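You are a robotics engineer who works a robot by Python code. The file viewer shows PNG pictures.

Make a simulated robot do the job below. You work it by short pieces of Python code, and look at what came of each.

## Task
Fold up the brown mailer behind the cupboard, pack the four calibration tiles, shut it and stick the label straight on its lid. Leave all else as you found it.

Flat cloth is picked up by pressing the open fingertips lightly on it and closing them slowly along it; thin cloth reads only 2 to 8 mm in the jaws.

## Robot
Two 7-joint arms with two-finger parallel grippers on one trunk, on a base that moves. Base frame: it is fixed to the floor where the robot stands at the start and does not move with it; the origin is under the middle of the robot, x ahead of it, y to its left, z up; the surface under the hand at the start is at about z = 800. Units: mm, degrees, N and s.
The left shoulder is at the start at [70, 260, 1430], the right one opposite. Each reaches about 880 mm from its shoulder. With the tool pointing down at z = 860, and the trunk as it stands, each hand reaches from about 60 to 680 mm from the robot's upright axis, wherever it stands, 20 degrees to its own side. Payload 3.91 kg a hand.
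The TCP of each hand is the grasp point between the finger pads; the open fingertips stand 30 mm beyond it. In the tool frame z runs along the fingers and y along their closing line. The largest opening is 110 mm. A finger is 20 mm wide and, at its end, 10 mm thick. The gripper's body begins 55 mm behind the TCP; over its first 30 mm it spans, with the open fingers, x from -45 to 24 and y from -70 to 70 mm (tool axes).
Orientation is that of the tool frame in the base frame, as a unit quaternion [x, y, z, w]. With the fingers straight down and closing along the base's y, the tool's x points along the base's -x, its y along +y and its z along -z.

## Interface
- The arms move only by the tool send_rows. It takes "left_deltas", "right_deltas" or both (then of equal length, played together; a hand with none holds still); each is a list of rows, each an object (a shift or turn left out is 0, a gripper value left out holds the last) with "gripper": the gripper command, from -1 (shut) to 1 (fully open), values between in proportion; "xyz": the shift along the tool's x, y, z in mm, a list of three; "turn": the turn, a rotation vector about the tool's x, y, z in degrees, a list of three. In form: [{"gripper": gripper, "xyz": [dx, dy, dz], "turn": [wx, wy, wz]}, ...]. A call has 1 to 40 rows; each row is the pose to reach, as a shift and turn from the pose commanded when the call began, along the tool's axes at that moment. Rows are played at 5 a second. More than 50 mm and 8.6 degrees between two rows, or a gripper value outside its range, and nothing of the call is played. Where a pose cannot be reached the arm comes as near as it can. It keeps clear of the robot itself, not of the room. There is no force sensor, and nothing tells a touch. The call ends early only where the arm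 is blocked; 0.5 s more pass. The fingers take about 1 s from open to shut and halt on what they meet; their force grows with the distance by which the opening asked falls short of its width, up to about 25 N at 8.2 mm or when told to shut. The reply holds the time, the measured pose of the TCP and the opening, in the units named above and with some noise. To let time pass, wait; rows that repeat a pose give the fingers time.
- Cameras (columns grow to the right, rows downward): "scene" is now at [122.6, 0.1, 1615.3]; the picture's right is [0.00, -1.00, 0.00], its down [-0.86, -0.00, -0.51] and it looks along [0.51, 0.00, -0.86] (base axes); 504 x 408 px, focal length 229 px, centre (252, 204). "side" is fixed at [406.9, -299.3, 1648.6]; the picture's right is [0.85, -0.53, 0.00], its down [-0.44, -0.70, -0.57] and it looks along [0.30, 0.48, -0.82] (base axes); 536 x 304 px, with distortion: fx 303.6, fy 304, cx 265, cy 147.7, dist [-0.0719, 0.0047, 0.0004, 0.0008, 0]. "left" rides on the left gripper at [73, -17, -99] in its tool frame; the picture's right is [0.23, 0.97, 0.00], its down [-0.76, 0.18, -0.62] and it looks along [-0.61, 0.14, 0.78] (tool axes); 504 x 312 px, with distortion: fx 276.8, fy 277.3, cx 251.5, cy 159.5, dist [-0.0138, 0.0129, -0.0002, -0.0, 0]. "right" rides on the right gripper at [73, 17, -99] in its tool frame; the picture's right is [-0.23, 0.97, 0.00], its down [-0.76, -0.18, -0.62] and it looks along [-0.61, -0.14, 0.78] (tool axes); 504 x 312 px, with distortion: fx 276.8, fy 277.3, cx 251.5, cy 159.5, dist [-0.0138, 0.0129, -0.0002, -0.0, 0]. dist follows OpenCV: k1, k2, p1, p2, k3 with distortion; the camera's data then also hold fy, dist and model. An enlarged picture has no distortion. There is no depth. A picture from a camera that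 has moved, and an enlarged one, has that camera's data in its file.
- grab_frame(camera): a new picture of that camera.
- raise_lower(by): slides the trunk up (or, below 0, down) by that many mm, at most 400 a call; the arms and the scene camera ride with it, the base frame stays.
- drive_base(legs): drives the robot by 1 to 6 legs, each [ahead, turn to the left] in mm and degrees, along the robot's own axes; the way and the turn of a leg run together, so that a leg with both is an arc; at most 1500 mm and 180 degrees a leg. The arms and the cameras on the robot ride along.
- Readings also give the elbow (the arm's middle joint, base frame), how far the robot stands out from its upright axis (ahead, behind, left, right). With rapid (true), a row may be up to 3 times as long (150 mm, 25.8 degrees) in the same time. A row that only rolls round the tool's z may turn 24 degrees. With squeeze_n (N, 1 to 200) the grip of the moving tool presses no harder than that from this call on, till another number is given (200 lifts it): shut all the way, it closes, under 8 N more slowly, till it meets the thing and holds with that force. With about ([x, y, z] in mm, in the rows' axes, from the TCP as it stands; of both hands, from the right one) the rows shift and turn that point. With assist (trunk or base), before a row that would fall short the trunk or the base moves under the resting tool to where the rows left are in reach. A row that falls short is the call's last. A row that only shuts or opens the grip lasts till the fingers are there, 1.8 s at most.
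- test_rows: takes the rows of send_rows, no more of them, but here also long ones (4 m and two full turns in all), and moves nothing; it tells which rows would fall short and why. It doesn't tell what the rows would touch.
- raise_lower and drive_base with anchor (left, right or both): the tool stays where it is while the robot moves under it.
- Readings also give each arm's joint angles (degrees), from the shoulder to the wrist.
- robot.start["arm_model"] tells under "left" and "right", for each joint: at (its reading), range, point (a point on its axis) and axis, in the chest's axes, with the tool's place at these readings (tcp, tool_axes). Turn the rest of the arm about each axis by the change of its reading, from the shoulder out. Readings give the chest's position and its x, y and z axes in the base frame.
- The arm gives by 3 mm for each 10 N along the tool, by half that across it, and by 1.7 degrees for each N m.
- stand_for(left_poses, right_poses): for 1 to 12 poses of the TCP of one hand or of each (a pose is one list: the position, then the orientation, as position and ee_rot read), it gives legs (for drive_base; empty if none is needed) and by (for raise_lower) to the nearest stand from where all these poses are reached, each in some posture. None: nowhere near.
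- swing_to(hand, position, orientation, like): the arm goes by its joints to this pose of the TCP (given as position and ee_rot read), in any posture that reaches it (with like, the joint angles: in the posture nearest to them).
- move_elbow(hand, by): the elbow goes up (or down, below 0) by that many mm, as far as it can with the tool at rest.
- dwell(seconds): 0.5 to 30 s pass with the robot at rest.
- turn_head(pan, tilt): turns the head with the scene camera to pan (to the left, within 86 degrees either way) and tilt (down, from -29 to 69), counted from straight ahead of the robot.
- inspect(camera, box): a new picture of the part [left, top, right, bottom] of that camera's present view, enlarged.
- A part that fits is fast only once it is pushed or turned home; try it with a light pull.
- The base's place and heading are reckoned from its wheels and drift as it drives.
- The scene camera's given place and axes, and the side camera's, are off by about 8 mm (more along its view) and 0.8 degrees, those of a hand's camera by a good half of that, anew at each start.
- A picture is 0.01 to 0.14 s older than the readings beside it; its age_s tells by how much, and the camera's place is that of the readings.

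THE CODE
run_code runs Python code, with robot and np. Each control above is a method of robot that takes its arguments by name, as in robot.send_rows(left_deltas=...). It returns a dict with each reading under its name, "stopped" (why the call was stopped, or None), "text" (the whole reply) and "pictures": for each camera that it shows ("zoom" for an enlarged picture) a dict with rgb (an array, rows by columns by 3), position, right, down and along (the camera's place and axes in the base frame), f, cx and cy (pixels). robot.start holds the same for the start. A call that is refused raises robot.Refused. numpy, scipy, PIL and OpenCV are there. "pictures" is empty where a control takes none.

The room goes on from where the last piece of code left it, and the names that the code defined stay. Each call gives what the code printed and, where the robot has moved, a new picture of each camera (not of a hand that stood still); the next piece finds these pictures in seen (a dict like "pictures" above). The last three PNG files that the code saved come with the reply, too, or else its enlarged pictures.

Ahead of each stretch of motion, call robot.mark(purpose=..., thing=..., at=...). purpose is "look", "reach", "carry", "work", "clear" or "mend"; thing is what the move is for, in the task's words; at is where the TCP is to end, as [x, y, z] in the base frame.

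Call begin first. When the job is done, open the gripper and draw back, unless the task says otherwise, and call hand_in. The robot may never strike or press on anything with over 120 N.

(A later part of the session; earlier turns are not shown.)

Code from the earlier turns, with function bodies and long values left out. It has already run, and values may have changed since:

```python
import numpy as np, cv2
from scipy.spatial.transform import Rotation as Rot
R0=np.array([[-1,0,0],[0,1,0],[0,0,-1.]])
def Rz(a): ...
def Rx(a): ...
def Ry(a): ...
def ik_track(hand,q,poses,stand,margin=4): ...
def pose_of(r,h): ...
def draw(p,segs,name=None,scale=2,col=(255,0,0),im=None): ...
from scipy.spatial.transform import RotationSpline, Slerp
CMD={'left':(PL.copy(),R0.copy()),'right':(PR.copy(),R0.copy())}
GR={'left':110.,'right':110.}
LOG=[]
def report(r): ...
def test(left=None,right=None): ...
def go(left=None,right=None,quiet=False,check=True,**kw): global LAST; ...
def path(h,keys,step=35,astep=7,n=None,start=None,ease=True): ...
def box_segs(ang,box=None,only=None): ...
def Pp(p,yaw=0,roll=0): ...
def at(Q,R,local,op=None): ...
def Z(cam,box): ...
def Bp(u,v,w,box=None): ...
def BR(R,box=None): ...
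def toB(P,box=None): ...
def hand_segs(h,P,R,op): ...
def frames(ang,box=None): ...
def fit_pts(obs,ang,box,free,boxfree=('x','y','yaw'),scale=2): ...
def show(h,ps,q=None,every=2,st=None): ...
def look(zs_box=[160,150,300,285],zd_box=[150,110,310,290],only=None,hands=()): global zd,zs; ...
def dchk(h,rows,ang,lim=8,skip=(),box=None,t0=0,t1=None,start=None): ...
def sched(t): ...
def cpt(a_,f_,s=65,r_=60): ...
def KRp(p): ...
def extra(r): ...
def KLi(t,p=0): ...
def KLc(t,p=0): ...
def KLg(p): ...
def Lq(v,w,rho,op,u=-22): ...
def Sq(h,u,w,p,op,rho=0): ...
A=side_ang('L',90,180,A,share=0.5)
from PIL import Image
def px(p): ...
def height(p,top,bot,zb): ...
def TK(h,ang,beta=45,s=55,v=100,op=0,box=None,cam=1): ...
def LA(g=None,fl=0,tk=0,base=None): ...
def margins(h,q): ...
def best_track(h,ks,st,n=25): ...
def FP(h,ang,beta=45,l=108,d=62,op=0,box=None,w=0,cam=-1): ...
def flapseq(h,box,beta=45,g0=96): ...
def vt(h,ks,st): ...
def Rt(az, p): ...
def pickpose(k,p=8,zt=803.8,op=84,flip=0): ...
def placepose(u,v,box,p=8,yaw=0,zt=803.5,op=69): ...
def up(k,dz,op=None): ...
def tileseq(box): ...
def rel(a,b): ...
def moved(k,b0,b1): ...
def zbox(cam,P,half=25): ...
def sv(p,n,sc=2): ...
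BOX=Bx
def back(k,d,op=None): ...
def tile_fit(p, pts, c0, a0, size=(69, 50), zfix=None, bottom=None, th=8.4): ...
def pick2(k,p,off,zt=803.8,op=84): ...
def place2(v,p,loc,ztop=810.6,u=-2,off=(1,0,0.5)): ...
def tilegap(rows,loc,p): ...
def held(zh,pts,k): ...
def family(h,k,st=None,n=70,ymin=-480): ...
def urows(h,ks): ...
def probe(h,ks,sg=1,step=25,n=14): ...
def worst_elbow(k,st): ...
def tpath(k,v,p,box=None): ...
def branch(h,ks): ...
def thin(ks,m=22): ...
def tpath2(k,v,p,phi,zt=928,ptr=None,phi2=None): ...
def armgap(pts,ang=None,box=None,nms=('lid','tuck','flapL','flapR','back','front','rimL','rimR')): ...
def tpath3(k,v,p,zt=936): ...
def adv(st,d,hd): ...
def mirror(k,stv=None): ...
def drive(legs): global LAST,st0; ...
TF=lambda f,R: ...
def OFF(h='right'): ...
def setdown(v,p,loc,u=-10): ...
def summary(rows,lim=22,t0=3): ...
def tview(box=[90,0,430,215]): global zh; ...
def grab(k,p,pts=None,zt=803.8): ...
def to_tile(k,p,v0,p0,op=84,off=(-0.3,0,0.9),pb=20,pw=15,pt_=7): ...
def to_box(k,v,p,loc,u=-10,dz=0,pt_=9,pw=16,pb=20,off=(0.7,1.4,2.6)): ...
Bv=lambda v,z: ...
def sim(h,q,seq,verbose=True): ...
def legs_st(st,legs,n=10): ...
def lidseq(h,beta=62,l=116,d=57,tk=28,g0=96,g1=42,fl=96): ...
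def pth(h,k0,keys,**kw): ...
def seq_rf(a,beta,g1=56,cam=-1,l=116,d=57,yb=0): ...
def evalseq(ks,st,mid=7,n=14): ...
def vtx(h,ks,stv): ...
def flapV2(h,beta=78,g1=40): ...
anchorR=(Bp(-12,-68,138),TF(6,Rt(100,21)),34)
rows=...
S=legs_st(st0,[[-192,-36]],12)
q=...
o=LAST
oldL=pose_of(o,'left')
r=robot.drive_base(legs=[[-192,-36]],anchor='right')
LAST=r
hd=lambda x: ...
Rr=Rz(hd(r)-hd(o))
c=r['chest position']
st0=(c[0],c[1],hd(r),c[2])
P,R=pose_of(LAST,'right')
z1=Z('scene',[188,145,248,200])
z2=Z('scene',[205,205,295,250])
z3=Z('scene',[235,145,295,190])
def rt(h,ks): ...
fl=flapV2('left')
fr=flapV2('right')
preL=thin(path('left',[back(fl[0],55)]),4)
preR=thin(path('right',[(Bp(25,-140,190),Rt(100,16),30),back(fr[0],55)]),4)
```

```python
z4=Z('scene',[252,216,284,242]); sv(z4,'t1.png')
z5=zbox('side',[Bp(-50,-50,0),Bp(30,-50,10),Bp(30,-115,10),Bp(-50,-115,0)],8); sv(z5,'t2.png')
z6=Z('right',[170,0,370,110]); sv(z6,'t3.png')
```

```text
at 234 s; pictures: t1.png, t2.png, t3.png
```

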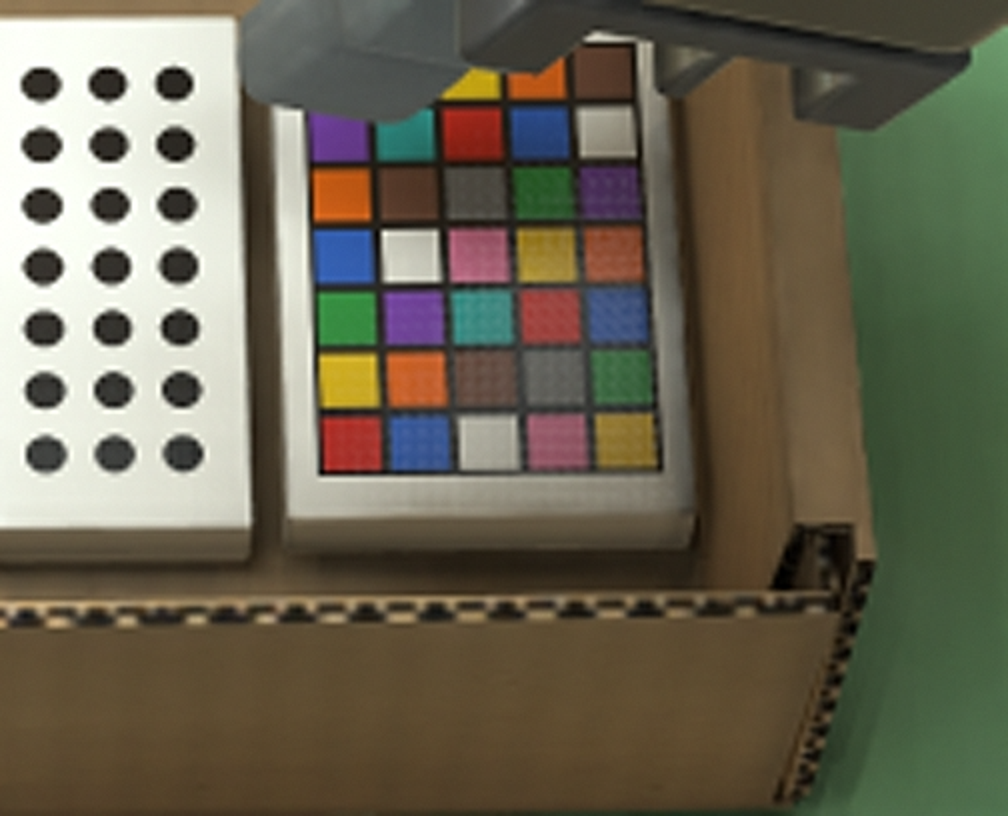

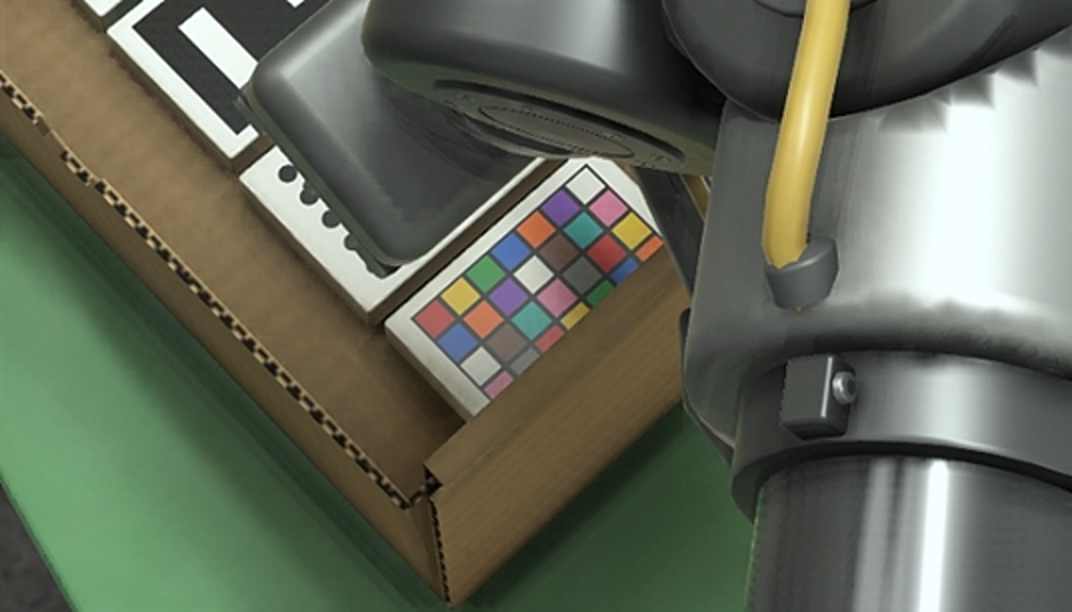

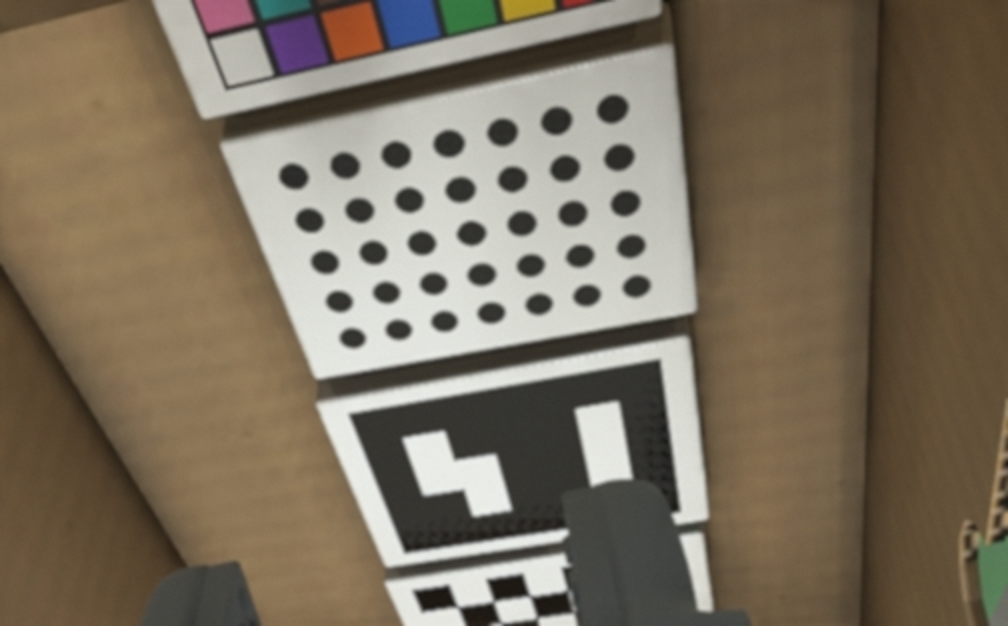

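```python
obs=[(z1,'flapL',269,174.3,131,428),(z1,'back',150,116.8,446,759),(z1,'lid',298,109.5,394,348),(z3,'lid',298,-109.5,703,413),
(z2,'front',-151,116.8,69,503),(z2,'front',-151,-116.8,822,493),(z2,'outL',-77.7,195.3,56,487),(z2,'outR',-77.7,-195.3,835,478),(z2,'outL',77.7,195.3,89,68),(z2,'back',150,116.8,102,59)]
A2,Bx=fit_pts(obs,A,BOX,('lid',)); A.update(A2); BOX=Bx
def flapV2(h,beta=78,g1=40,cam=-1,l=121,d=52): return [FP(h,LA(97,f,0),beta,l,d,cam=cam) for f in np.linspace(0,95,6)]+[FP(h,LA(g,95,0),beta,l,d,cam=cam) for g in np.linspace(97,g1,5)[1:]]
for beta in (78,68):
  fl=flapV2('left',beta,cam=1); preL=thin(path('left',[back(fl[0],55)]),4)
  print(beta,rt('left',preL+fl))
  for cam in (1,-1):
    for bt in (25,45,65):
        ts=[TK('left',LA(47,90,t),bt,s=55,v=100,cam=cam) for t in (0,28,56,85,50)]
        tr=thin(path('left',[back(fl[-1],50),back(ts[0],50)],start=fl[-1]),7)
        Rs=BR(Rx(-35)@Rz(90*cam)@R0); stop=at(Bp(96,70,48),Rs,[0,0,30],0)
        t2=thin(path('left',[back(ts[-1],50),up(back(stop,40),40),stop],start=ts[-1]),7)
        print('  ',cam,bt,len(preL+fl+tr),rt('left',preL+fl+tr+ts+t2))
```

```text
{'x': np.float64(558.0), 'y': np.float64(92.3), 'yaw': np.float64(11.7), 'lid': np.float64(-0.0)} res [13.  3.  1.  5.  1.  1.  5.  2.  1.  3.]
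78 row 4, 14 (row 4: joint 6 at its end; short by 35.0 mm and 16.0 degrees; another posture of the arm reaches the last pose; with assist the robot looks
   1 25 21 row 4, 14 (row 4: joint 6 at its end; short by 35.0 mm and 16.0 degrees; another posture of the arm reaches the last pose; with assist the robot looks
   1 45 21 row 4, 14 (row 4: joint 6 at its end; short by 35.0 mm and 16.0 degrees; another posture of the arm reaches the last pose; with assist the robot looks
   1 65 21 row 4, 14, 21 (row 4: joint 6 at its end; short by 35.0 mm and 16.0 degrees; another posture of the arm reaches the last pose; with assist the robot l
   -1 25 21 row 4, 14, 16, 17, 18, 19, 20, 21, 22, 23, 24, 25, 26, 27, 28, 29, 30, 31, 32, 33 (row 4: joint 6 at its end; short by 35.0 mm and 16.0 degrees; anoth
   -1 45 21 row 4, 14, 16, 17, 18, 19, 20, 21, 22, 23, 24, 25, 26, 27, 28, 29, 30, 31, 32, 33 (row 4: joint 6 at its end; short by 35.0 mm and 16.0 degrees; anoth
   -1 65 21 row 4, 14, 16, 17, 18, 19, 20, 21, 22, 23, 24, 25, 26, 27, 28, 29, 30, 31, 32, 33 (row 4: joint 6 at its end; short by 35.0 mm and 16.0 degrees; anoth
68 row 4, 14 (row 4: joint 6 at its end; short by 41.0 mm and 21.0 degrees; another posture of the arm reaches the last pose; with assist the robot looks
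   1 25 21 row 4, 14, 15 (row 4: joint 6 at its end; short by 41.0 mm and 21.0 degrees; another posture of the arm reaches the last pose; with assist the robot l
   1 45 21 row 4, 14, 15 (row 4: joint 6 at its end; short by 41.0 mm and 21.0 degrees; another posture of the arm reaches the last pose; with assist the robot l
   1 65 21 row 4, 14, 15 (row 4: joint 6 at its end; short by 41.0 mm and 21.0 degrees; another posture of the arm reaches the last pose; with assist the robot l
   -1 25 21 row 4, 14, 15, 16, 17, 18, 19, 20, 21, 22, 23, 24, 25, 26, 27, 28, 29, 30, 31, 32, 33 (row 4: joint 6 at its end; short by 41.0 mm and 21.0 degrees; a
   -1 45 21 row 4, 14, 15, 16, 17, 18, 19, 20, 21, 22, 23, 24, 25, 26, 27, 28, 29, 30, 31, 32, 33 (row 4: joint 6 at its end; short by 41.0 mm and 21.0 degrees; a
   -1 65 21 row 4, 14, 15, 16, 17, 18, 19, 20, 21, 22, 23, 24, 25, 26, 27, 28, 29, 30, 31, 32, 33 (row 4: joint 6 at its end; short by 41.0 mm and 21.0 degrees; a
at 234 s; pictures: scene, side
```

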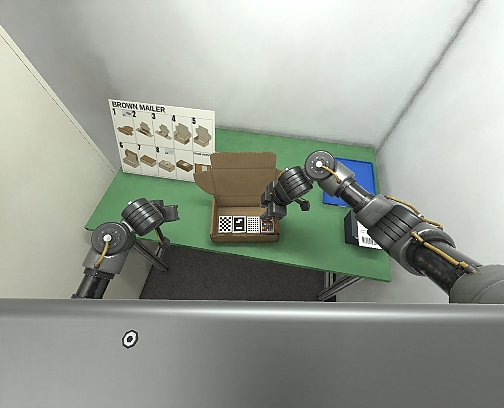

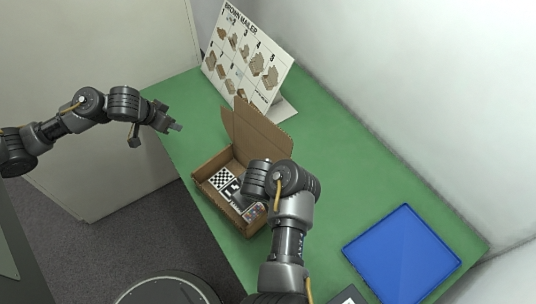

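```python
def flapG(h,beta=62,g1=46,l=116,d=57,tk=28,n1=6,n2=4): return [FP(h,LA(97,f,tk),beta,l,d) for f in np.linspace(0,95,n1)]+[FP(h,LA(g,95,tk),beta,l,d) for g in np.linspace(97,g1,n2+1)[1:]]
for bt in (45,62):
 for beta in (55,62,70):
  for g1 in (54,45):
    ts=[TK('left',LA(96,0,t),bt,s=58,v=92,cam=-1) for t in (0,28,56)]; fl=flapG('left',beta,g1)
    pre=thin(path('left',[back(ts[0],50)]),5); t1=thin(path('left',[back(ts[-1],45),back(fl[0],50)],start=ts[-1]),4)
    Rs=BR(Rx(-35)@Rz(-90)@R0); stop=at(Bp(96,70,48),Rs,[0,0,30],0)
    t2=thin(path('left',[back(fl[-1],45),(Bp(-30,190,170),BR(Rx(-15)@Pp(25,-35)),0),up(back(stop,40),30),stop],start=fl[-1]),9)
    fr=flapG('right',beta,g1); preR=thin(path('right',[(Bp(25,-150,185),Rt(100,22),30),back(fr[0],50)]),5)
    pu=[back(fr[-1],50),(Bp(-110,-110,215),BR(Pp(45)),0),(Bp(-60,10,235),BR(Pp(30)),0),(Bp(-90,10,165),BR(Pp(48)),0),(Bp(-100,10,105),BR(Pp(64)),0),(Bp(-70,0,120),BR(Pp(35)),0)]
    print(bt,beta,g1,len(pre+ts+t1),rt('left',pre+ts+t1+fl+t2)[:75],'|',rt('right',preR+fr+pu)[:75],min(worst_elbow(k,st0) for k in preR+fr+pu))
```

```text
45 55 54 12 row 25, 26, 27, 28, 29, 30, 31 (row 25: joint 3, 7 at its end; short by 21. | ok -400
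45 55 45 12 row 22, 23, 24, 25, 26, 27, 28, 29, 30, 31 (row 22: joint 3, 7 at its end;  | row 15 (row 15: joint 3, 7 at its end; short by 5.0 mm and 2.0 degrees; ano -400
45 62 54 12 row 25, 26, 27, 28, 29, 30, 31 (row 25: joint 3, 7 at its end; short by 26. | ok -385
45 62 45 12 row 22, 25, 26, 27, 28, 29, 30, 31 (row 22: joint 3, 7 at its end; short by | ok -385
45 70 54 12 row 25, 26, 27, 28 (row 25: joint 3, 7 at its end; short by 15.0 mm and 5.0 | ok -383
45 70 45 12 row 25, 26, 27, 28, 29, 30, 31 (row 25: joint 3, 7 at its end; short by 34. | ok -383
62 55 54 12 row 25, 26, 27, 28, 29, 30, 31 (row 25: joint 3, 7 at its end; short by 21. | ok -400
62 55 45 12 row 22, 23, 24, 25, 26, 27, 28, 29, 30, 31 (row 22: joint 3, 7 at its end;  | row 15 (row 15: joint 3, 7 at its end; short by 5.0 mm and 2.0 degrees; ano -400
62 62 54 12 row 25, 26, 27, 28, 29, 30, 31 (row 25: joint 3, 7 at its end; short by 26. | ok -385
62 62 45 12 row 22, 25, 26, 27, 28, 29, 30, 31 (row 22: joint 3, 7 at its end; short by | ok -385
62 70 54 12 row 25, 26, 27, 28, 29 (row 25: joint 3, 7 at its end; short by 14.0 mm and | ok -383
62 70 45 12 row 25, 26, 27, 28, 29, 30, 31 (row 25: joint 3, 7 at its end; short by 33. | ok -383
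at 234 s; pictures: scene, side
```

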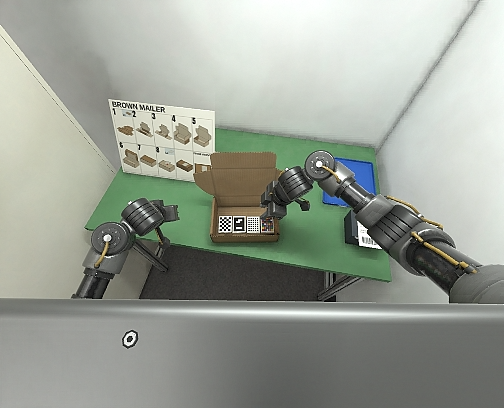

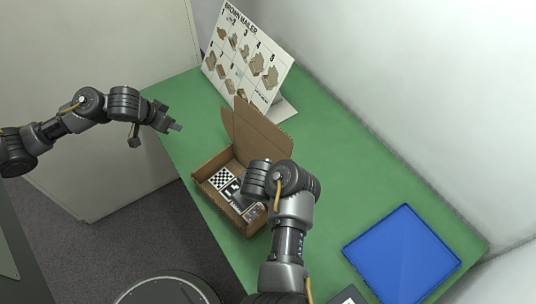

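```python
fr=flapV2('right',78,g1=42); preR=thin(path('right',[(Bp(25,-150,185),Rt(100,16),30),back(fr[0],50)]),5)
for v,roll,p in ((-40,15,0),(-40,25,8),(-70,35,0)):
    Rs=BR(Ry(-p)@Rx(roll)@Rz(90)@R0); stop=at(Bp(95,v,50),Rs,[0,0,30],0)
    t2=thin(path('right',[back(fr[-1],45),(Bp(-50,-170,215),BR(Pp(22,15)),0),(Bp(60,-170,190),BR(Pp(8,60,10)),0),up(back(stop,25),35),stop],start=fr[-1]),14)
    print('right',v,roll,p,rt('right',preR+fr+t2),min(worst_elbow(k,st0) for k in t2))
for beta in (28,35,42):
    fl=[FP('left',LA(97,f,0),beta,114,61) for f in np.linspace(0,95,7)]+[FP('left',LA(g,95,0),beta,114,61) for g in (81,65,50)]
    preL=thin(path('left',[back(fl[0],50)]),5)
    print('left',beta,rt('left',preL+fl),[branch('left',(preL+fl)[:n]) for n in (5,9,12,15)])
    for bt,v in ((30,100),(55,95),(90,45)):
        ts=[TK('left',LA(46,90,t),bt,s=52 if bt<50 else 66,v=v,cam=-1) for t in (0,27,54,80,42)]
        tr=thin(path('left',[back(fl[-1],45),back(ts[0],45)],start=fl[-1]),7)
        pu=[back(ts[-1],45),(Bp(-75,20,235),BR(Pp(35,-50)),0),(Bp(-95,0,165),BR(Pp(50,-50)),0),(Bp(-105,0,110),BR(Pp(62,-50)),0),(Bp(-70,0,120),BR(Pp(35,-30)),0)]
        print('    ',bt,len(preL+fl+tr),rt('left',preL+fl+tr+ts+pu)[:110])
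```

```text
right -40 15 0 row 22, 23, 24, 25, 26, 27, 28, 29 (row 22: the arm would meet the robot's body; short by 16.0 mm and 7.0 degrees; another posture of the arm reaches  -411
right -40 25 8 row 22, 23, 24, 25, 26, 27, 28, 29 (row 22: the arm would meet the robot's body; short by 17.0 mm and 6.0 degrees; another posture of the arm reaches  -411
right -70 35 0 row 22, 23, 24, 25, 26, 27, 28, 29 (row 22: the arm would meet the robot's body; short by 38.0 mm and 14.0 degrees; another posture of the arm reaches -412
left 28 ok ['168', '163', '193', '164']
     30 22 row 29, 30 (row 29: the arm would meet the robot's body; short by 17.0 mm and 13.0 degrees; another posture of
     55 22 row 29, 30 (row 29: the arm would meet the robot's body; short by 24.0 mm and 16.0 degrees; another posture of
     90 22 row 22, 23, 26, 27, 29, 30 (row 22: the arm would meet the robot's body; short by 32.0 mm and 10.0 degrees; an
left 35 ok ['174', '156', '198', '170']
     30 22 row 29, 30 (row 29: the arm would meet the robot's body; short by 17.0 mm and 13.0 degrees; another posture of
     55 22 row 29, 30 (row 29: the arm would meet the robot's body; short by 24.0 mm and 15.0 degrees; another posture of
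     90 22 row 22, 23, 26, 27, 29, 30 (row 22: the arm would meet the robot's body; short by 26.0 mm and 10.0 degrees; an
left 42 row 15 (row 15: joint 3, 7 at its end; short by 21.0 mm and 10.0 degrees; another posture of the arm reaches the last pose; with assist the robot look ['181', '142', '204', 'FAIL0']
     30 22 row 15, 16, 17, 18, 19, 20, 21, 22, 23, 24, 25, 26, 27, 28, 29 (row 15: joint 3, 7 at its end; short by 21.0 m
     55 22 row 15, 16, 17, 18, 19, 20, 21, 22, 23, 24, 25, 26, 27, 28, 29 (row 15: joint 3, 7 at its end; short by 21.0 m
     90 22 row 15, 16, 17, 18, 22, 25, 26, 27, 28, 29 (row 15: joint 3, 7 at its end; short by 21.0 mm and 10.0 degrees;
at 234 s; pictures: scene, side
```

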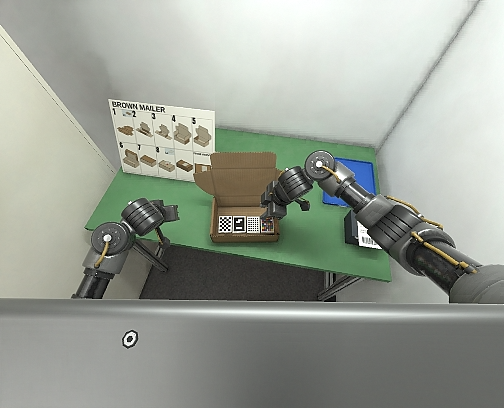

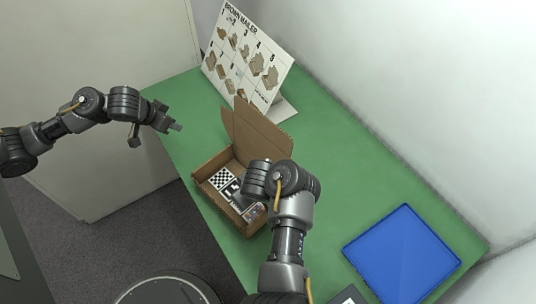

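```python
preR=thin(path('right',[(Bp(25,-150,185),Rt(100,16),30),back(fr[0],50)]),4)
for g1 in (62,56):
  fr=flapV2('right',78,g1=g1)
  for v,roll,p,yw in ((-45,15,4,90),(-60,30,4,90)):
    Rs=BR(Ry(-p)@Rx(roll)@Rz(yw)@R0); stop=at(Bp(95,v,52),Rs,[0,0,30],0)
    for mid in ((Bp(-30,-175,215),BR(Pp(15,25,8)),0),(Bp(-35,-170,215),BR(Pp(25,10,0)),0)):
        t2=thin(path('right',[back(fr[-1],42),mid,(Bp(85,-160,185),BR(Pp(4,75,14)),0),up(back(stop,25),35),stop],start=fr[-1]),16)
        print('right',g1,v,roll,rt('right',preR+fr+t2)[:90],min(worst_elbow(k,st0) for k in t2))
fl=[FP('left',LA(97,f,0),35,118,67) for f in np.linspace(0,95,6)]+[FP('left',LA(g,95,0),35,118,67) for g in (80,62,45)]
preL=thin(path('left',[back(fl[0],45)]),4)
def RP(az,p,yaw): return BR(Rz(az)@Pp(p,yaw))
for bt in (30,45):
    ts=[TK('left',LA(52,90,t),bt,s=52,v=102,cam=-1) for t in (0,30,60,88,45)]
    tr=thin(path('left',[back(fl[-1],40),back(ts[0],45)],start=fl[-1]),6)
    Rb=Rz(-BOX['yaw'])@ts[-1][1]; print('release tool axes',Rb.round(2).T.tolist())
    for az in (-45,-60):
      for yaw in (-90,-40,0):
        pu=[back(ts[-1],45),at(Bp(-55,20,215),RP(az,42,yaw),[0,0,30],0),at(Bp(-55,0,185),RP(az,42,yaw),[0,0,30],0),at(Bp(-70,0,145),RP(az,55,yaw),[0,0,30],0),at(Bp(-62,0,95),RP(az,66,yaw),[0,0,30],0),at(Bp(-45,0,125),RP(az,40,yaw),[0,0,30],0),at(Bp(-55,0,76),RP(az,35,yaw),[0,0,30],0)]
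        print('    ',bt,az,yaw,len(preL+fl+tr+ts),rt('left',preL+fl+tr+ts+pu)[:110])
```

```text
right 62 -45 15 row 19, 21, 22, 23, 24, 25, 26, 27, 28, 29, 30 (row 19: the arm would meet the robot's bod -424
right 62 -45 15 row 19, 27, 28, 29, 30 (row 19: the arm would meet the robot's body; short by 21.0 mm and  -413
right 62 -60 30 row 19, 20, 21, 22, 23, 24, 25, 26, 27, 28, 29, 30 (row 19: the arm would meet the robot's -424
right 62 -60 30 row 19, 26, 27, 28, 29, 30 (row 19: the arm would meet the robot's body; short by 20.0 mm  -413
right 56 -45 15 row 19, 21, 22, 23, 24, 25, 26, 27, 28, 29, 30 (row 19: the arm would meet the robot's bod -425
right 56 -45 15 row 20, 27, 28, 29, 30 (row 20: the arm would meet the robot's body; short by 17.0 mm and  -413
right 56 -60 30 row 19, 21, 22, 23, 24, 25, 26, 27, 28, 29, 30 (row 19: the arm would meet the robot's bod -425
right 56 -60 30 row 20, 26, 27, 28, 29, 30 (row 20: the arm would meet the robot's body; short by 17.0 mm  -413
release tool axes [[0.86, 0.5, -0.11], [0.12, 0.0, 0.99], [0.5, -0.87, -0.06]]
     30 -45 -90 24 ok
     30 -45 -40 24 ok
     30 -45 0 24 ok
     30 -60 -90 24 ok
     30 -60 -40 24 ok
     30 -60 0 24 ok
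release tool axes [[0.7, 0.71, -0.09], [0.12, 0.0, 0.99], [0.7, -0.71, -0.09]]
     45 -45 -90 24 ok
     45 -45 -40 24 ok
     45 -45 0 24 ok
     45 -60 -90 24 ok
     45 -60 -40 24 ok
     45 -60 0 24 ok
at 234 s; pictures: scene, side
```

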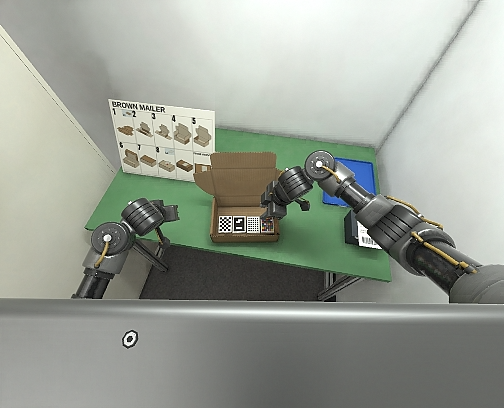

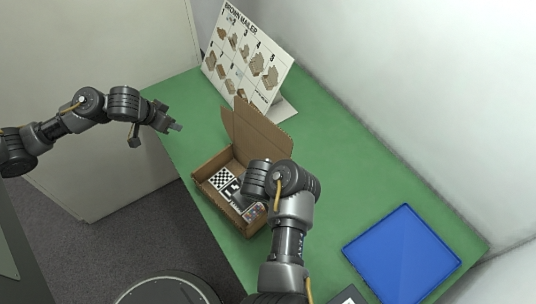

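```python
for g1 in (62,54):
  fr=flapV2('right',78,g1=g1); e=FP('right',LA(g1,95,0),78,125,84,26)
  for v,roll,p,yw in ((-45,15,4,90),):
    Rs=BR(Ry(-p)@Rx(roll)@Rz(yw)@R0); stop=at(Bp(95,v,52),Rs,[0,0,30],0)
    for mid in ((Bp(-45,-175,135),BR(Pp(25,15,0)),0),(Bp(-45,-175,135),BR(Pp(15,15,0)),0),(Bp(-40,-170,135),BR(Pp(20,35,10)),0),(Bp(-40,-180,135),BR(Pp(15,10,-12)),0)):
        t2=thin(path('right',[e,mid,(Bp(70,-170,125),BR(Pp(4,70,10)),0),(Bp(115,-90,115),Rs,0),stop],start=fr[-1]),16)
        print('right',g1,rt('right',preR+fr+t2)[:110],min(worst_elbow(k,st0) for k in t2))
fr=flapV2('right',78,g1=60)
q=np.array(LAST['right_joint angles']); ks=path('right',preR+fr+t2[:],step=30); o=ik_track('right',q,[k[:2] for k in ks],st0)
for k,x in list(zip(ks,o))[3::4]: print(toB(k[0]).round(0),x[0].round(0),x[1].round(0),round(x[2]))
S=np.array(st0[:2]+(st0[3],))+Rz(st0[2])@[69.7,-260,0]; print('stop reach',np.linalg.norm(stop[0]-190*stop[1][:,2]-S))
```

```text
right 62 ok -406
right 62 ok -397
right 62 ok -421
right 62 ok -375
right 54 ok -406
right 54 ok -398
right 54 ok -422
right 54 ok -375
[   6. -135.  168.] [ 50.  19. -58.  78. -79. -29.  40.] [ 475. -319. 1207.] 0
[  67. -163.  217.] [ 68.  16. -76.  59. -80.  -9.  38.] [ 529. -283. 1302.] 0
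[  99. -162.  194.] [ 74.   3. -93.  30. -75.   9.  25.] [ 529. -196. 1323.] 0
[  78. -157.  196.] [ 69.  13. -80.  54. -77. -10.  59.] [ 528. -261. 1299.] 0
[  60. -144.  198.] [ 65.  14. -75.  65. -79. -21.  92.] [ 521. -272. 1280.] 0
[  49. -122.  199.] [ 67.  11. -81.  69. -80. -24. 127.] [ 524. -250. 1289.] 0
[  30. -105.  193.] [ 67.  10. -88.  79. -78. -34. 158.] [ 523. -243. 1287.] 0
[ -18. -105.  155.] [  60.   14. -103.   98.  -58.  -71.  164.] [ 499. -276. 1239.] 0
[ -55. -136.  129.] [ 51.  17. -93.  98. -73. -72. 160.] [ 471. -297. 1198.] 0
[ -34. -181.  135.] [  65.   16. -102.   90.  -77.  -41.  151.] [ 515. -283. 1268.] 0
[   6. -183.  132.] [  68.   20. -103.   85.  -60.  -30.  112.] [ 521. -313. 1287.] 0
[  50. -177.  128.] [  71.   18. -107.   71.  -52.  -12.   80.] [ 528. -298. 1301.] 0
[  92. -141.  122.] [  72.    8. -112.   51.  -48.    6.   56.] [ 527. -233. 1301.] 0
[113. -72. 105.] [  68.   -9. -122.   24.  -43.   23.   46.] [ 489. -131. 1276.] 0
stop reach 668.9108128237539
at 234 s; pictures: scene, side
```

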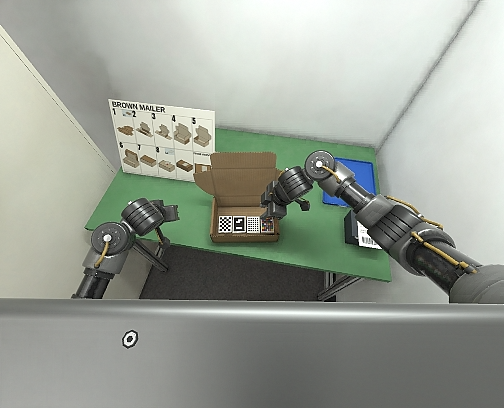

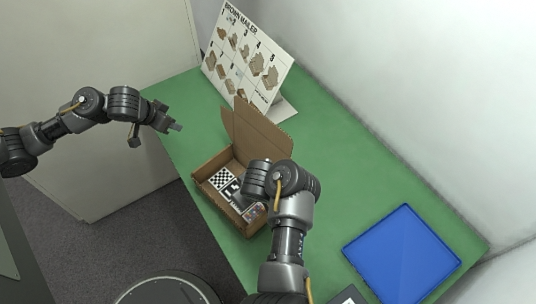

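```python
PL=dict(beta=35,l=117,d=65); PR=dict(beta=78,l=121,d=52)
A['tuck']=1.5
kL=FP('left',A,op=36,**PL); kR=FP('right',A,op=36,**PR)
rl=path('left',[back(kL,42)],n=13); rr=path('right',[(Bp(20,-150,178),BR(Pp(3,90,17)),36),(Bp(75,-178,228),BR(Pp(-3,90,13)),36),back(kR,42)],n=13)
print(len(rl),len(rr))
for h,rw in (('left',rl),('right',rr)):
    show(h,rw,every=3); dchk(h,rw,A,lim=25)
    o=ik_track(h,np.array(LAST[h+'_joint angles']),[k[:2] for k in rw],st0); print('arm gap',round(min(armgap(x[3]) for x in o)))
print(min(worst_elbow(k,st0) for k in rr),test(rl,rr))
fl=[FP('left',LA(97,f,0),**PL) for f in np.linspace(0,95,8)]+[FP('left',LA(g,95,0),**PL) for g in (84,71,58,46)]
fr=[FP('right',LA(97,f,0),**PR) for f in np.linspace(0,95,8)]+[FP('right',LA(g,95,0),**PR) for g in (84,71,58,46)]
e=FP('right',LA(46,95,0),78,135,82,26); Rs=BR(Ry(-4)@Rx(15)@Rz(90)@R0); stop=at(Bp(95,-45,52),Rs,[0,0,30],0)
t2=thin(path('right',[e,(Bp(-50,-180,130),BR(Pp(22,12,-6)),0),(Bp(70,-170,125),BR(Pp(4,70,10)),0),(Bp(115,-90,115),Rs,0),stop],start=fr[-1]),16)
print(rt('left',thin(rl,7)+fl),'|',rt('right',thin(rr,7)+fr+t2))
```

```text
14 13
   3 [498. 336. 962.] [  4.   8.  13. 106. -66. -67.  52.] elb [ 128.  311. 1061.] err 0
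   6 [531. 331. 977.] [ 13.  17.  10.  94. -79. -46.  49.] elb [ 170.  373. 1087.] err 0
   9 [566. 325. 993.] [ 26.  27.  -6.  76. -79. -20.  34.] elb [ 225.  439. 1141.] err 0
   12 [ 596.  319. 1007.] [ 48.  30. -35.  46. -80.   8.  11.] elb [ 314.  458. 1224.] err 0
   14 [ 612.  317. 1014.] [ 66.  23. -85.  24. -71.  51.   3.] elb [ 387.  416. 1289.] err 0
left closest (mm,row,lag): {'tipp/flapL': (16.0, 11.75, 0), 'tipm/flapL': (20.0, 14.0, 0)}
arm gap 126
   3 [576. -18. 953.] [ 42.  16. -48.  79. -80. -38.  34.] elb [ 444. -305. 1169.] err 0
   6 [606. -49. 977.] [ 51.  21. -59.  77. -79. -27.  37.] elb [ 481. -325. 1218.] err 0
   9 [ 644.  -64. 1013.] [ 65.  20. -72.  69. -79. -14.  40.] elb [ 520. -313. 1285.] err 0
   12 [ 681.  -61. 1033.] [ 74.  13. -82.  51. -80.  -2.  34.] elb [ 538. -264. 1330.] err 0
   13 [ 691.  -54. 1035.] [ 75.   9. -85.  42. -80.   2.  30.] elb [ 539. -235. 1339.] err 0
right closest (mm,row,lag): {'tipm/flapR': (-1.0, 11.25, 0.18), 'fingm/flapR': (17.0, 9.75, 0.18), 'tipp/flapR': (19.0, 13.0, 0)}
arm gap 77
-379 every row is in reach
ok | ok
at 234 s; pictures: scene, side
```

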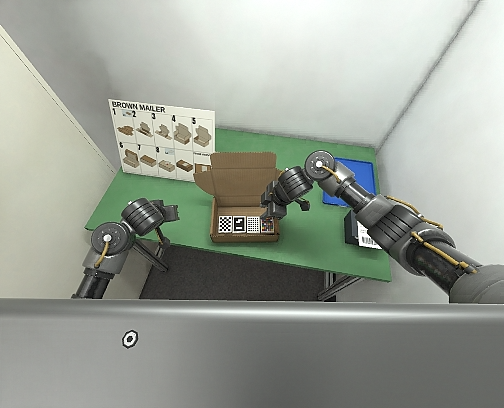

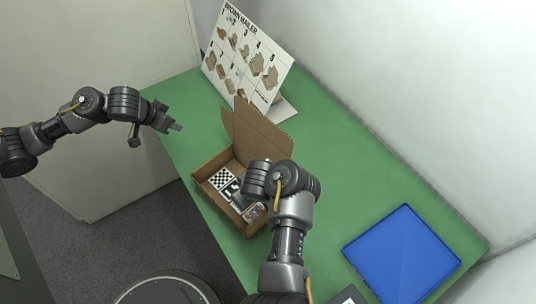

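```python
rl=path('left',[(back(kL,56)[0]+BR(np.eye(3))@[-32,0,-10],Slerp([0,1],Rot.from_matrix([CMD['left'][1],kL[1]]))(0.8).as_matrix(),36),back(kL,42)],n=14)
rr=path('right',[(Bp(15,-160,190),BR(Pp(3,90,15)),36),(Bp(72,-188,246),BR(Pp(-3,90,12)),36),back(kR,46)],n=14)
for h,rw in (('left',rl),('right',rr)): dchk(h,rw,A,lim=25)
print(min(worst_elbow(k,st0) for k in rr),len(rl),len(rr),rt('left',thin(rl,10)+fl),'|',rt('right',thin(rr,10)+fr+t2))
```

```text
left closest (mm,row,lag): {'tipp/flapL': (17.0, 12.0, 0), 'tipm/flapL': (20.0, 14.0, 0)}
right closest (mm,row,lag): {'tipm/flapR': (18.0, 10.75, 0.18), 'tipp/flapR': (21.0, 14.0, 0)}
-388 14 14 ok | ok
at 234 s; pictures: scene, side
```

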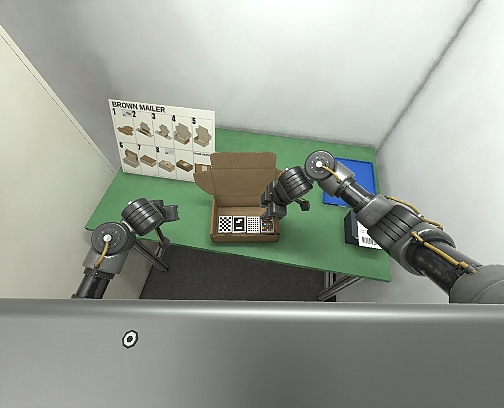

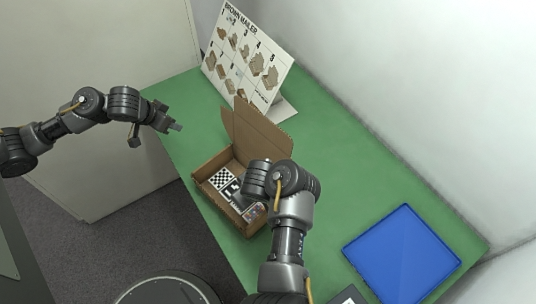

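```python
robot.mark(purpose='reach',thing='lid flaps of the brown mailer',at=[float(v) for v in kR[0]])
r=go(rl,rr,squeeze_n=200); print(r['stands out'])
ON=['base','front','back','lid','tuck','flapL','flapR','rimL','rimR']
look([170,130,325,255],[160,70,335,250],only=ON)
def hview(h,box,n,only=None,ang=None):
    z=Z(h,box); im=draw(z,box_segs(ang or A,BOX,only=only or ON)); im=draw(z,hand_segs(h,*pose_of(LAST,h),LAST[h+'_opening'])[:72],col=(0,255,255),im=im); Image.fromarray(im).save(n); return z
zl=Z('left',[100,0,400,200]); zr=Z('right',[100,0,400,200])
im=np.vstack([draw(z,box_segs(A,BOX,only=ON)) for z in (zl,zr)]); Image.fromarray(im).save('t3.png')
```

```text
left at [ 608.8  315.6 1015.6] off cmd [-3.  -1.2  1.1] rot off [-0.2 -0.6 -0.3] open 36.3 q [ 66.  22. -80.  23. -76.  47.  -2.] elbow [ 387.  417. 1287.]
right at [ 693.1  -54.9 1042.1] off cmd [ 1.8 -0.1  2.8] rot off [0. 0. 0.] open 35.9 q [ 80.  10. -99.  49. -73.  12.  38.] elbow [ 547. -244. 1361.]
t 237.9 stopped None chest [58.4, -26.7, 1431.7]
[696.0, 284.0, 459.0, 374.0]
at 238 s; pictures: scene, right, left, side, a.png, b.png, t3.png
```

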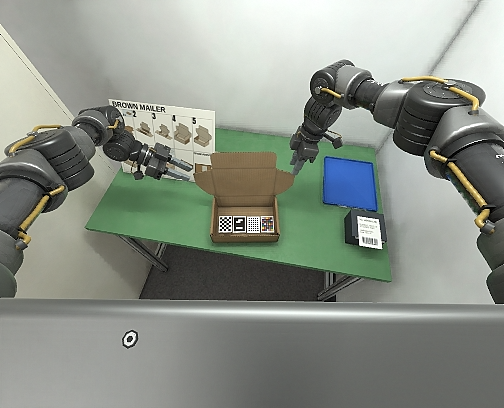

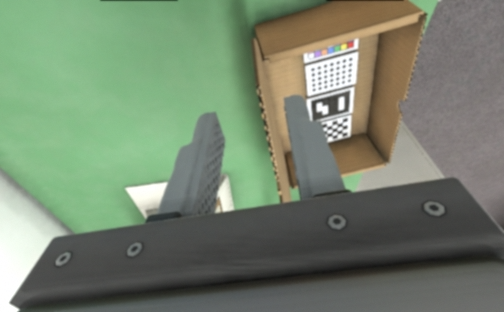

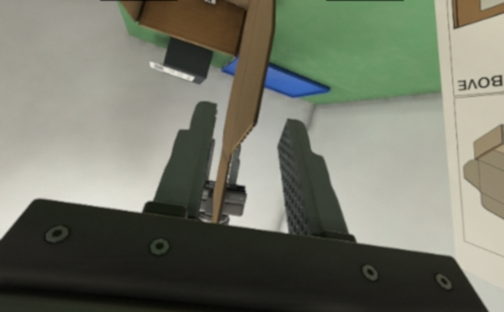

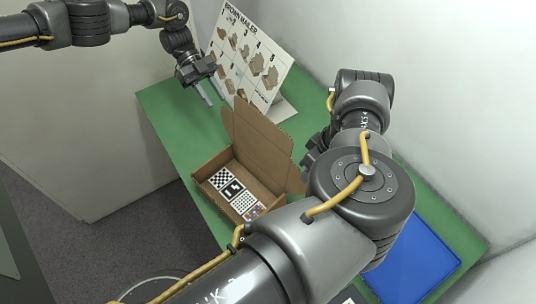

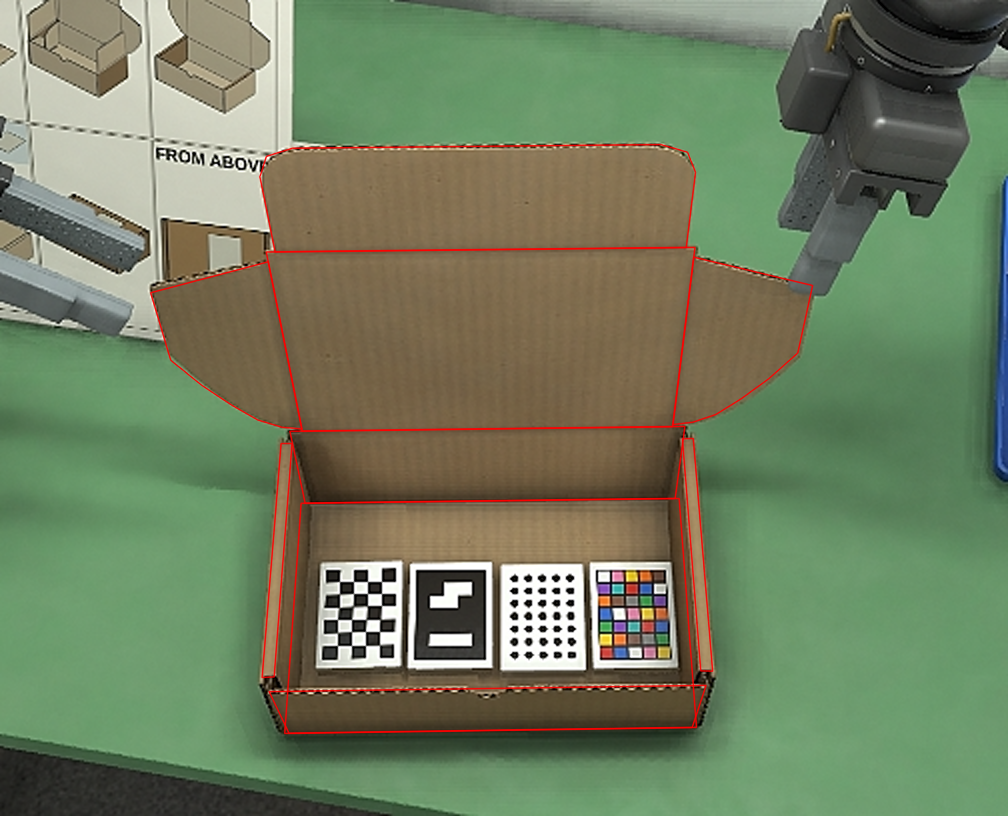

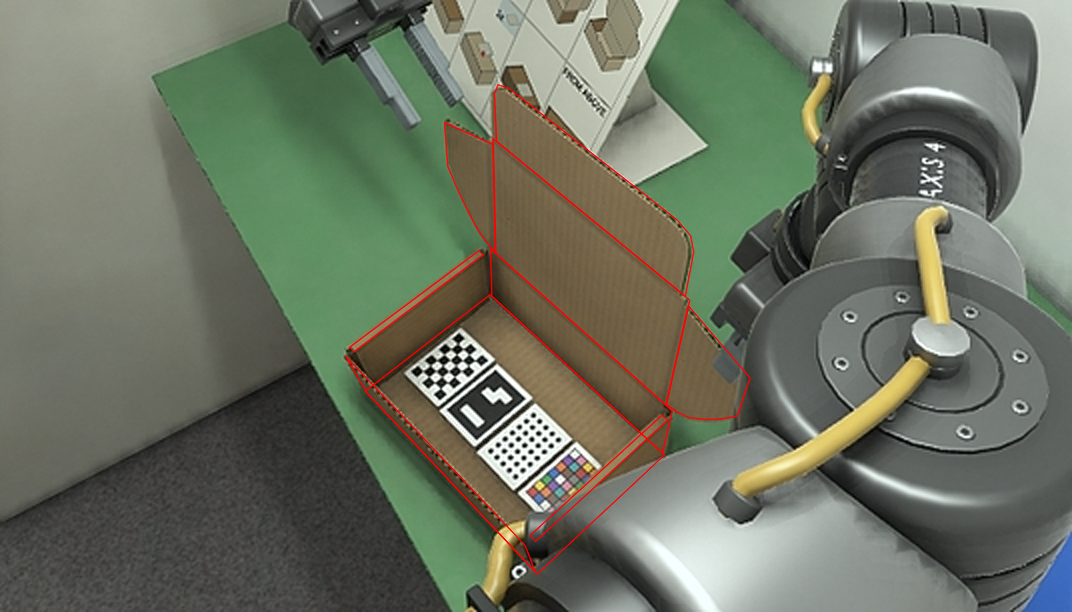

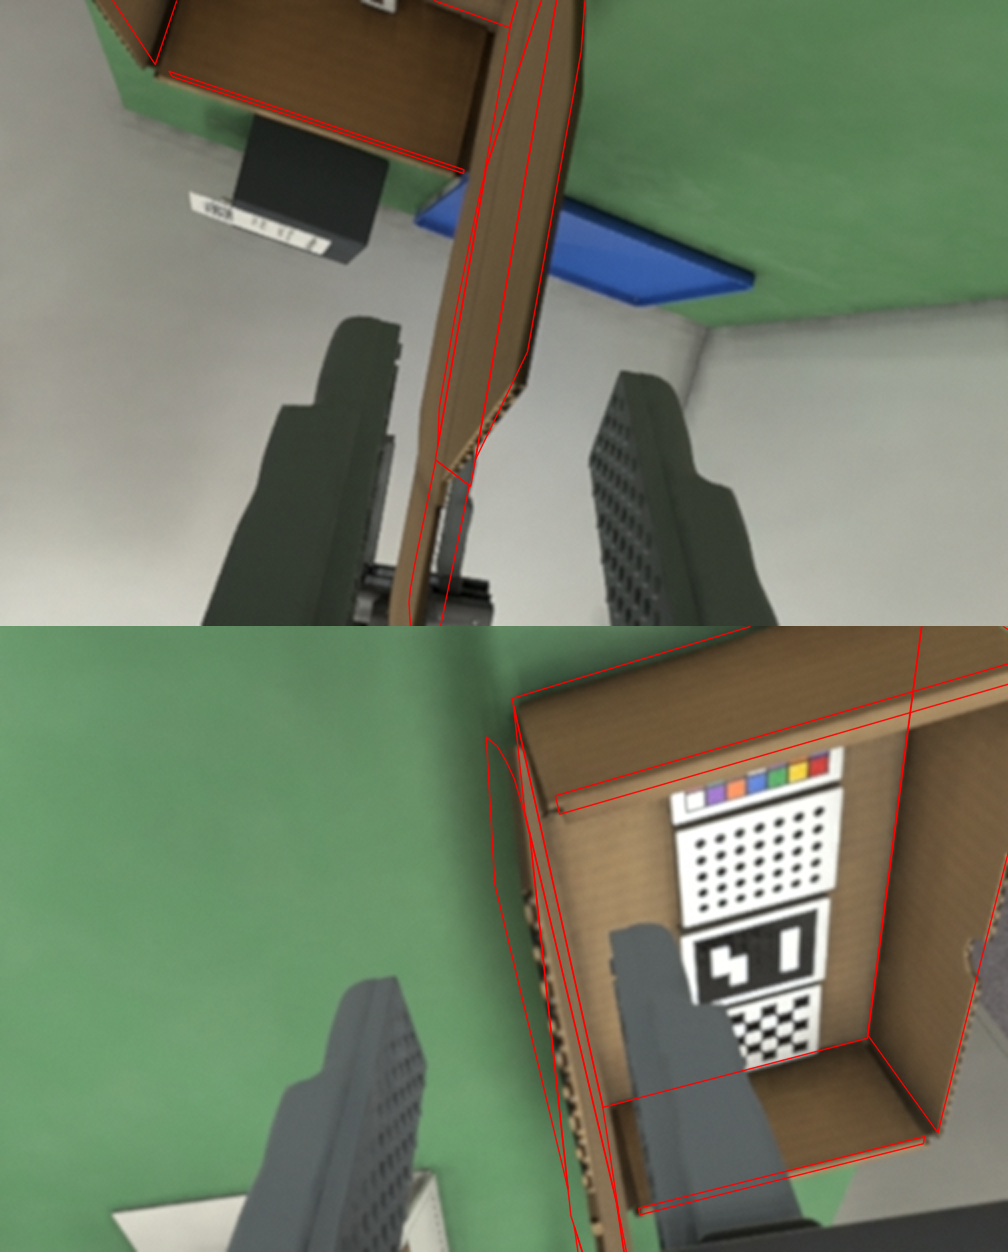

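```python
A['flapR']=3.5; A['lid']=0.5
OL=np.array([-2.3,-0.9,1.2]); OR=np.array([1.3,0,2.5])
def sub(k,o,op=None): return (k[0]-o,k[1],k[2] if op is None else op)
kL=sub(FP('left',A,op=36,**PL),OL); kR=sub(FP('right',A,op=36,**PR),OR)
rl=path('left',[(kL[0],kL[1],24)],n=3)+[(kL[0],kL[1],0)]; rr=path('right',[(kR[0],kR[1],24)],n=3)+[(kR[0],kR[1],0)]
r=go(rl,rr)
look([170,130,325,255],[160,70,335,250],only=ON)
```

```text
left at [614.4 282.4 991.2] off cmd [-3.2 -0.9  1.8] rot off [-0.1 -0.3 -0.1] open 2.4 q [ 62.  23. -79.  31. -66.  43.   8.] elbow [ 377.  418. 1270.]
right at [678.9 -48.  996.4] off cmd [-0.5 -0.9  4. ] rot off [-0.   0.2 -0.2] open 2.2 q [ 75.  10. -98.  49. -69.   8.  42.] elbow [ 542. -241. 1330.]
t 239.6 stopped None chest [58.3, -26.9, 1431.8]
at 240 s; pictures: scene, right, left, side, a.png, b.png
```

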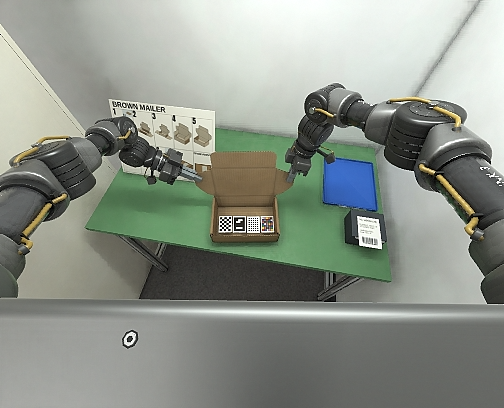

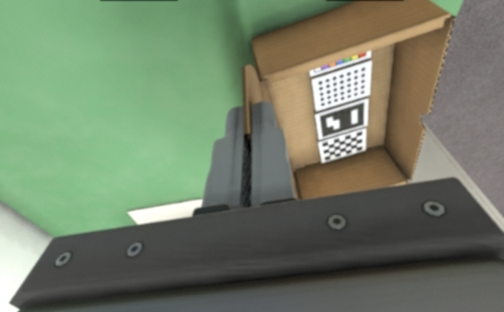

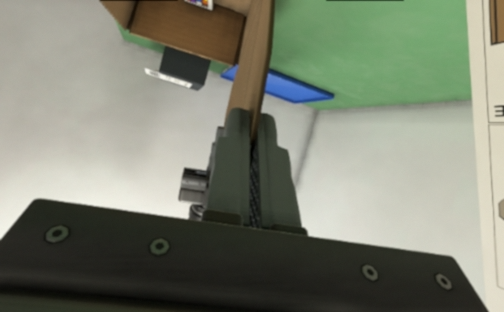

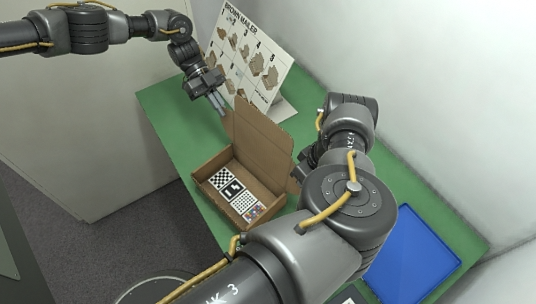

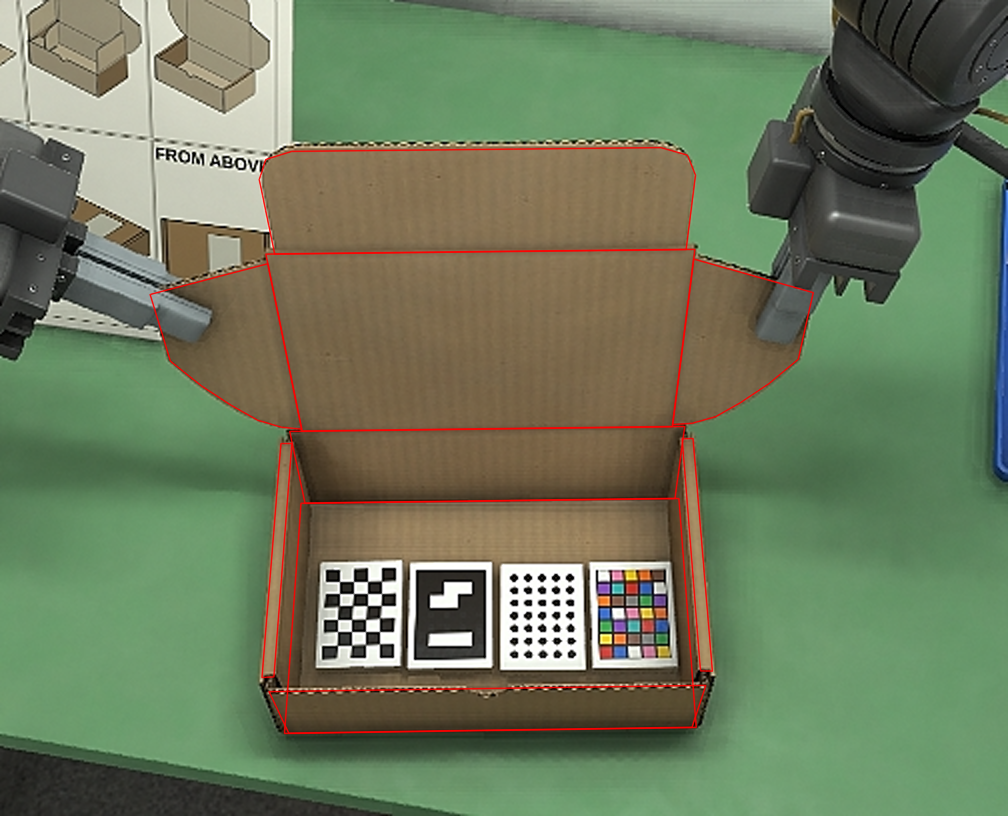

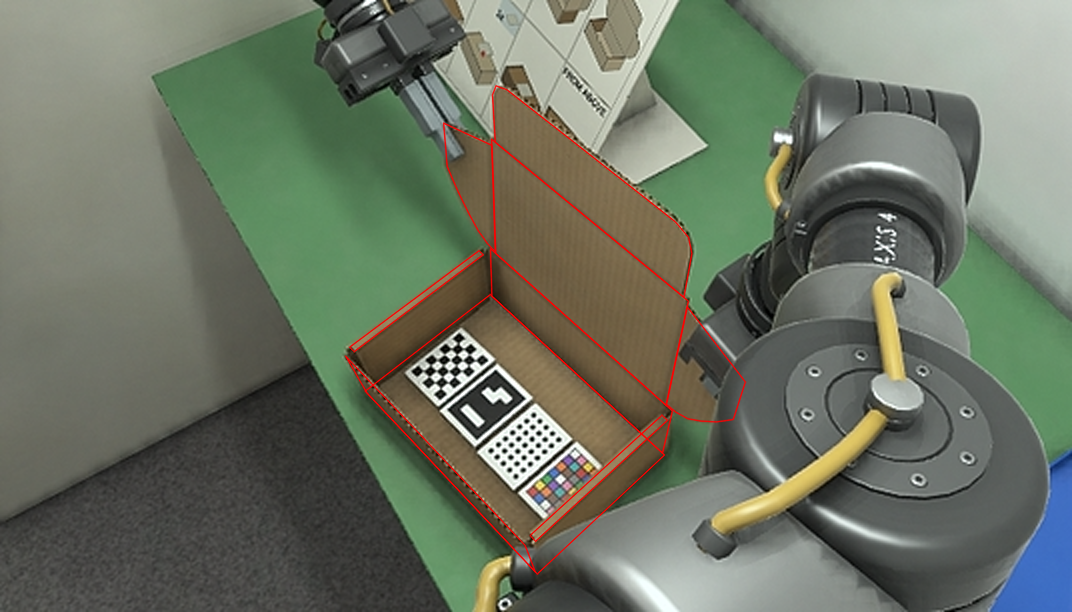

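```python
A['lid']=-0.2
za=Z('scene',[180,152,232,202]); zb=Z('scene',[262,152,314,202]); ims=[]
for z,h in ((za,'left'),(zb,'right')):
    im=draw(z,box_segs(A,BOX,only=ON)); im=draw(z,hand_segs(h,*pose_of(LAST,h),LAST[h+'_opening'])[:72],col=(0,255,255),im=im); ims.append(im)
    nm='flapL' if h=='left' else 'flapR'; Rf,tf=frames(A)[nm]; P,R=pose_of(LAST,h); print(h,(Rf.T@(P-tf)).round(1),(Rf.T@R).round(3).T.tolist())
Image.fromarray(ims[0]).save('t1.png'); Image.fromarray(ims[1]).save('t2.png')
```

```text
left [267.5 174.7   2.4] [[-0.82, 0.572, -0.015], [0.017, -0.001, -1.0], [-0.572, -0.82, -0.009]]
right [ 272.2 -162.2    3.5] [[-0.209, -0.978, 0.002], [-0.008, 0.003, 1.0], [-0.978, 0.209, -0.009]]
at 240 s; pictures: t1.png, t2.png
```

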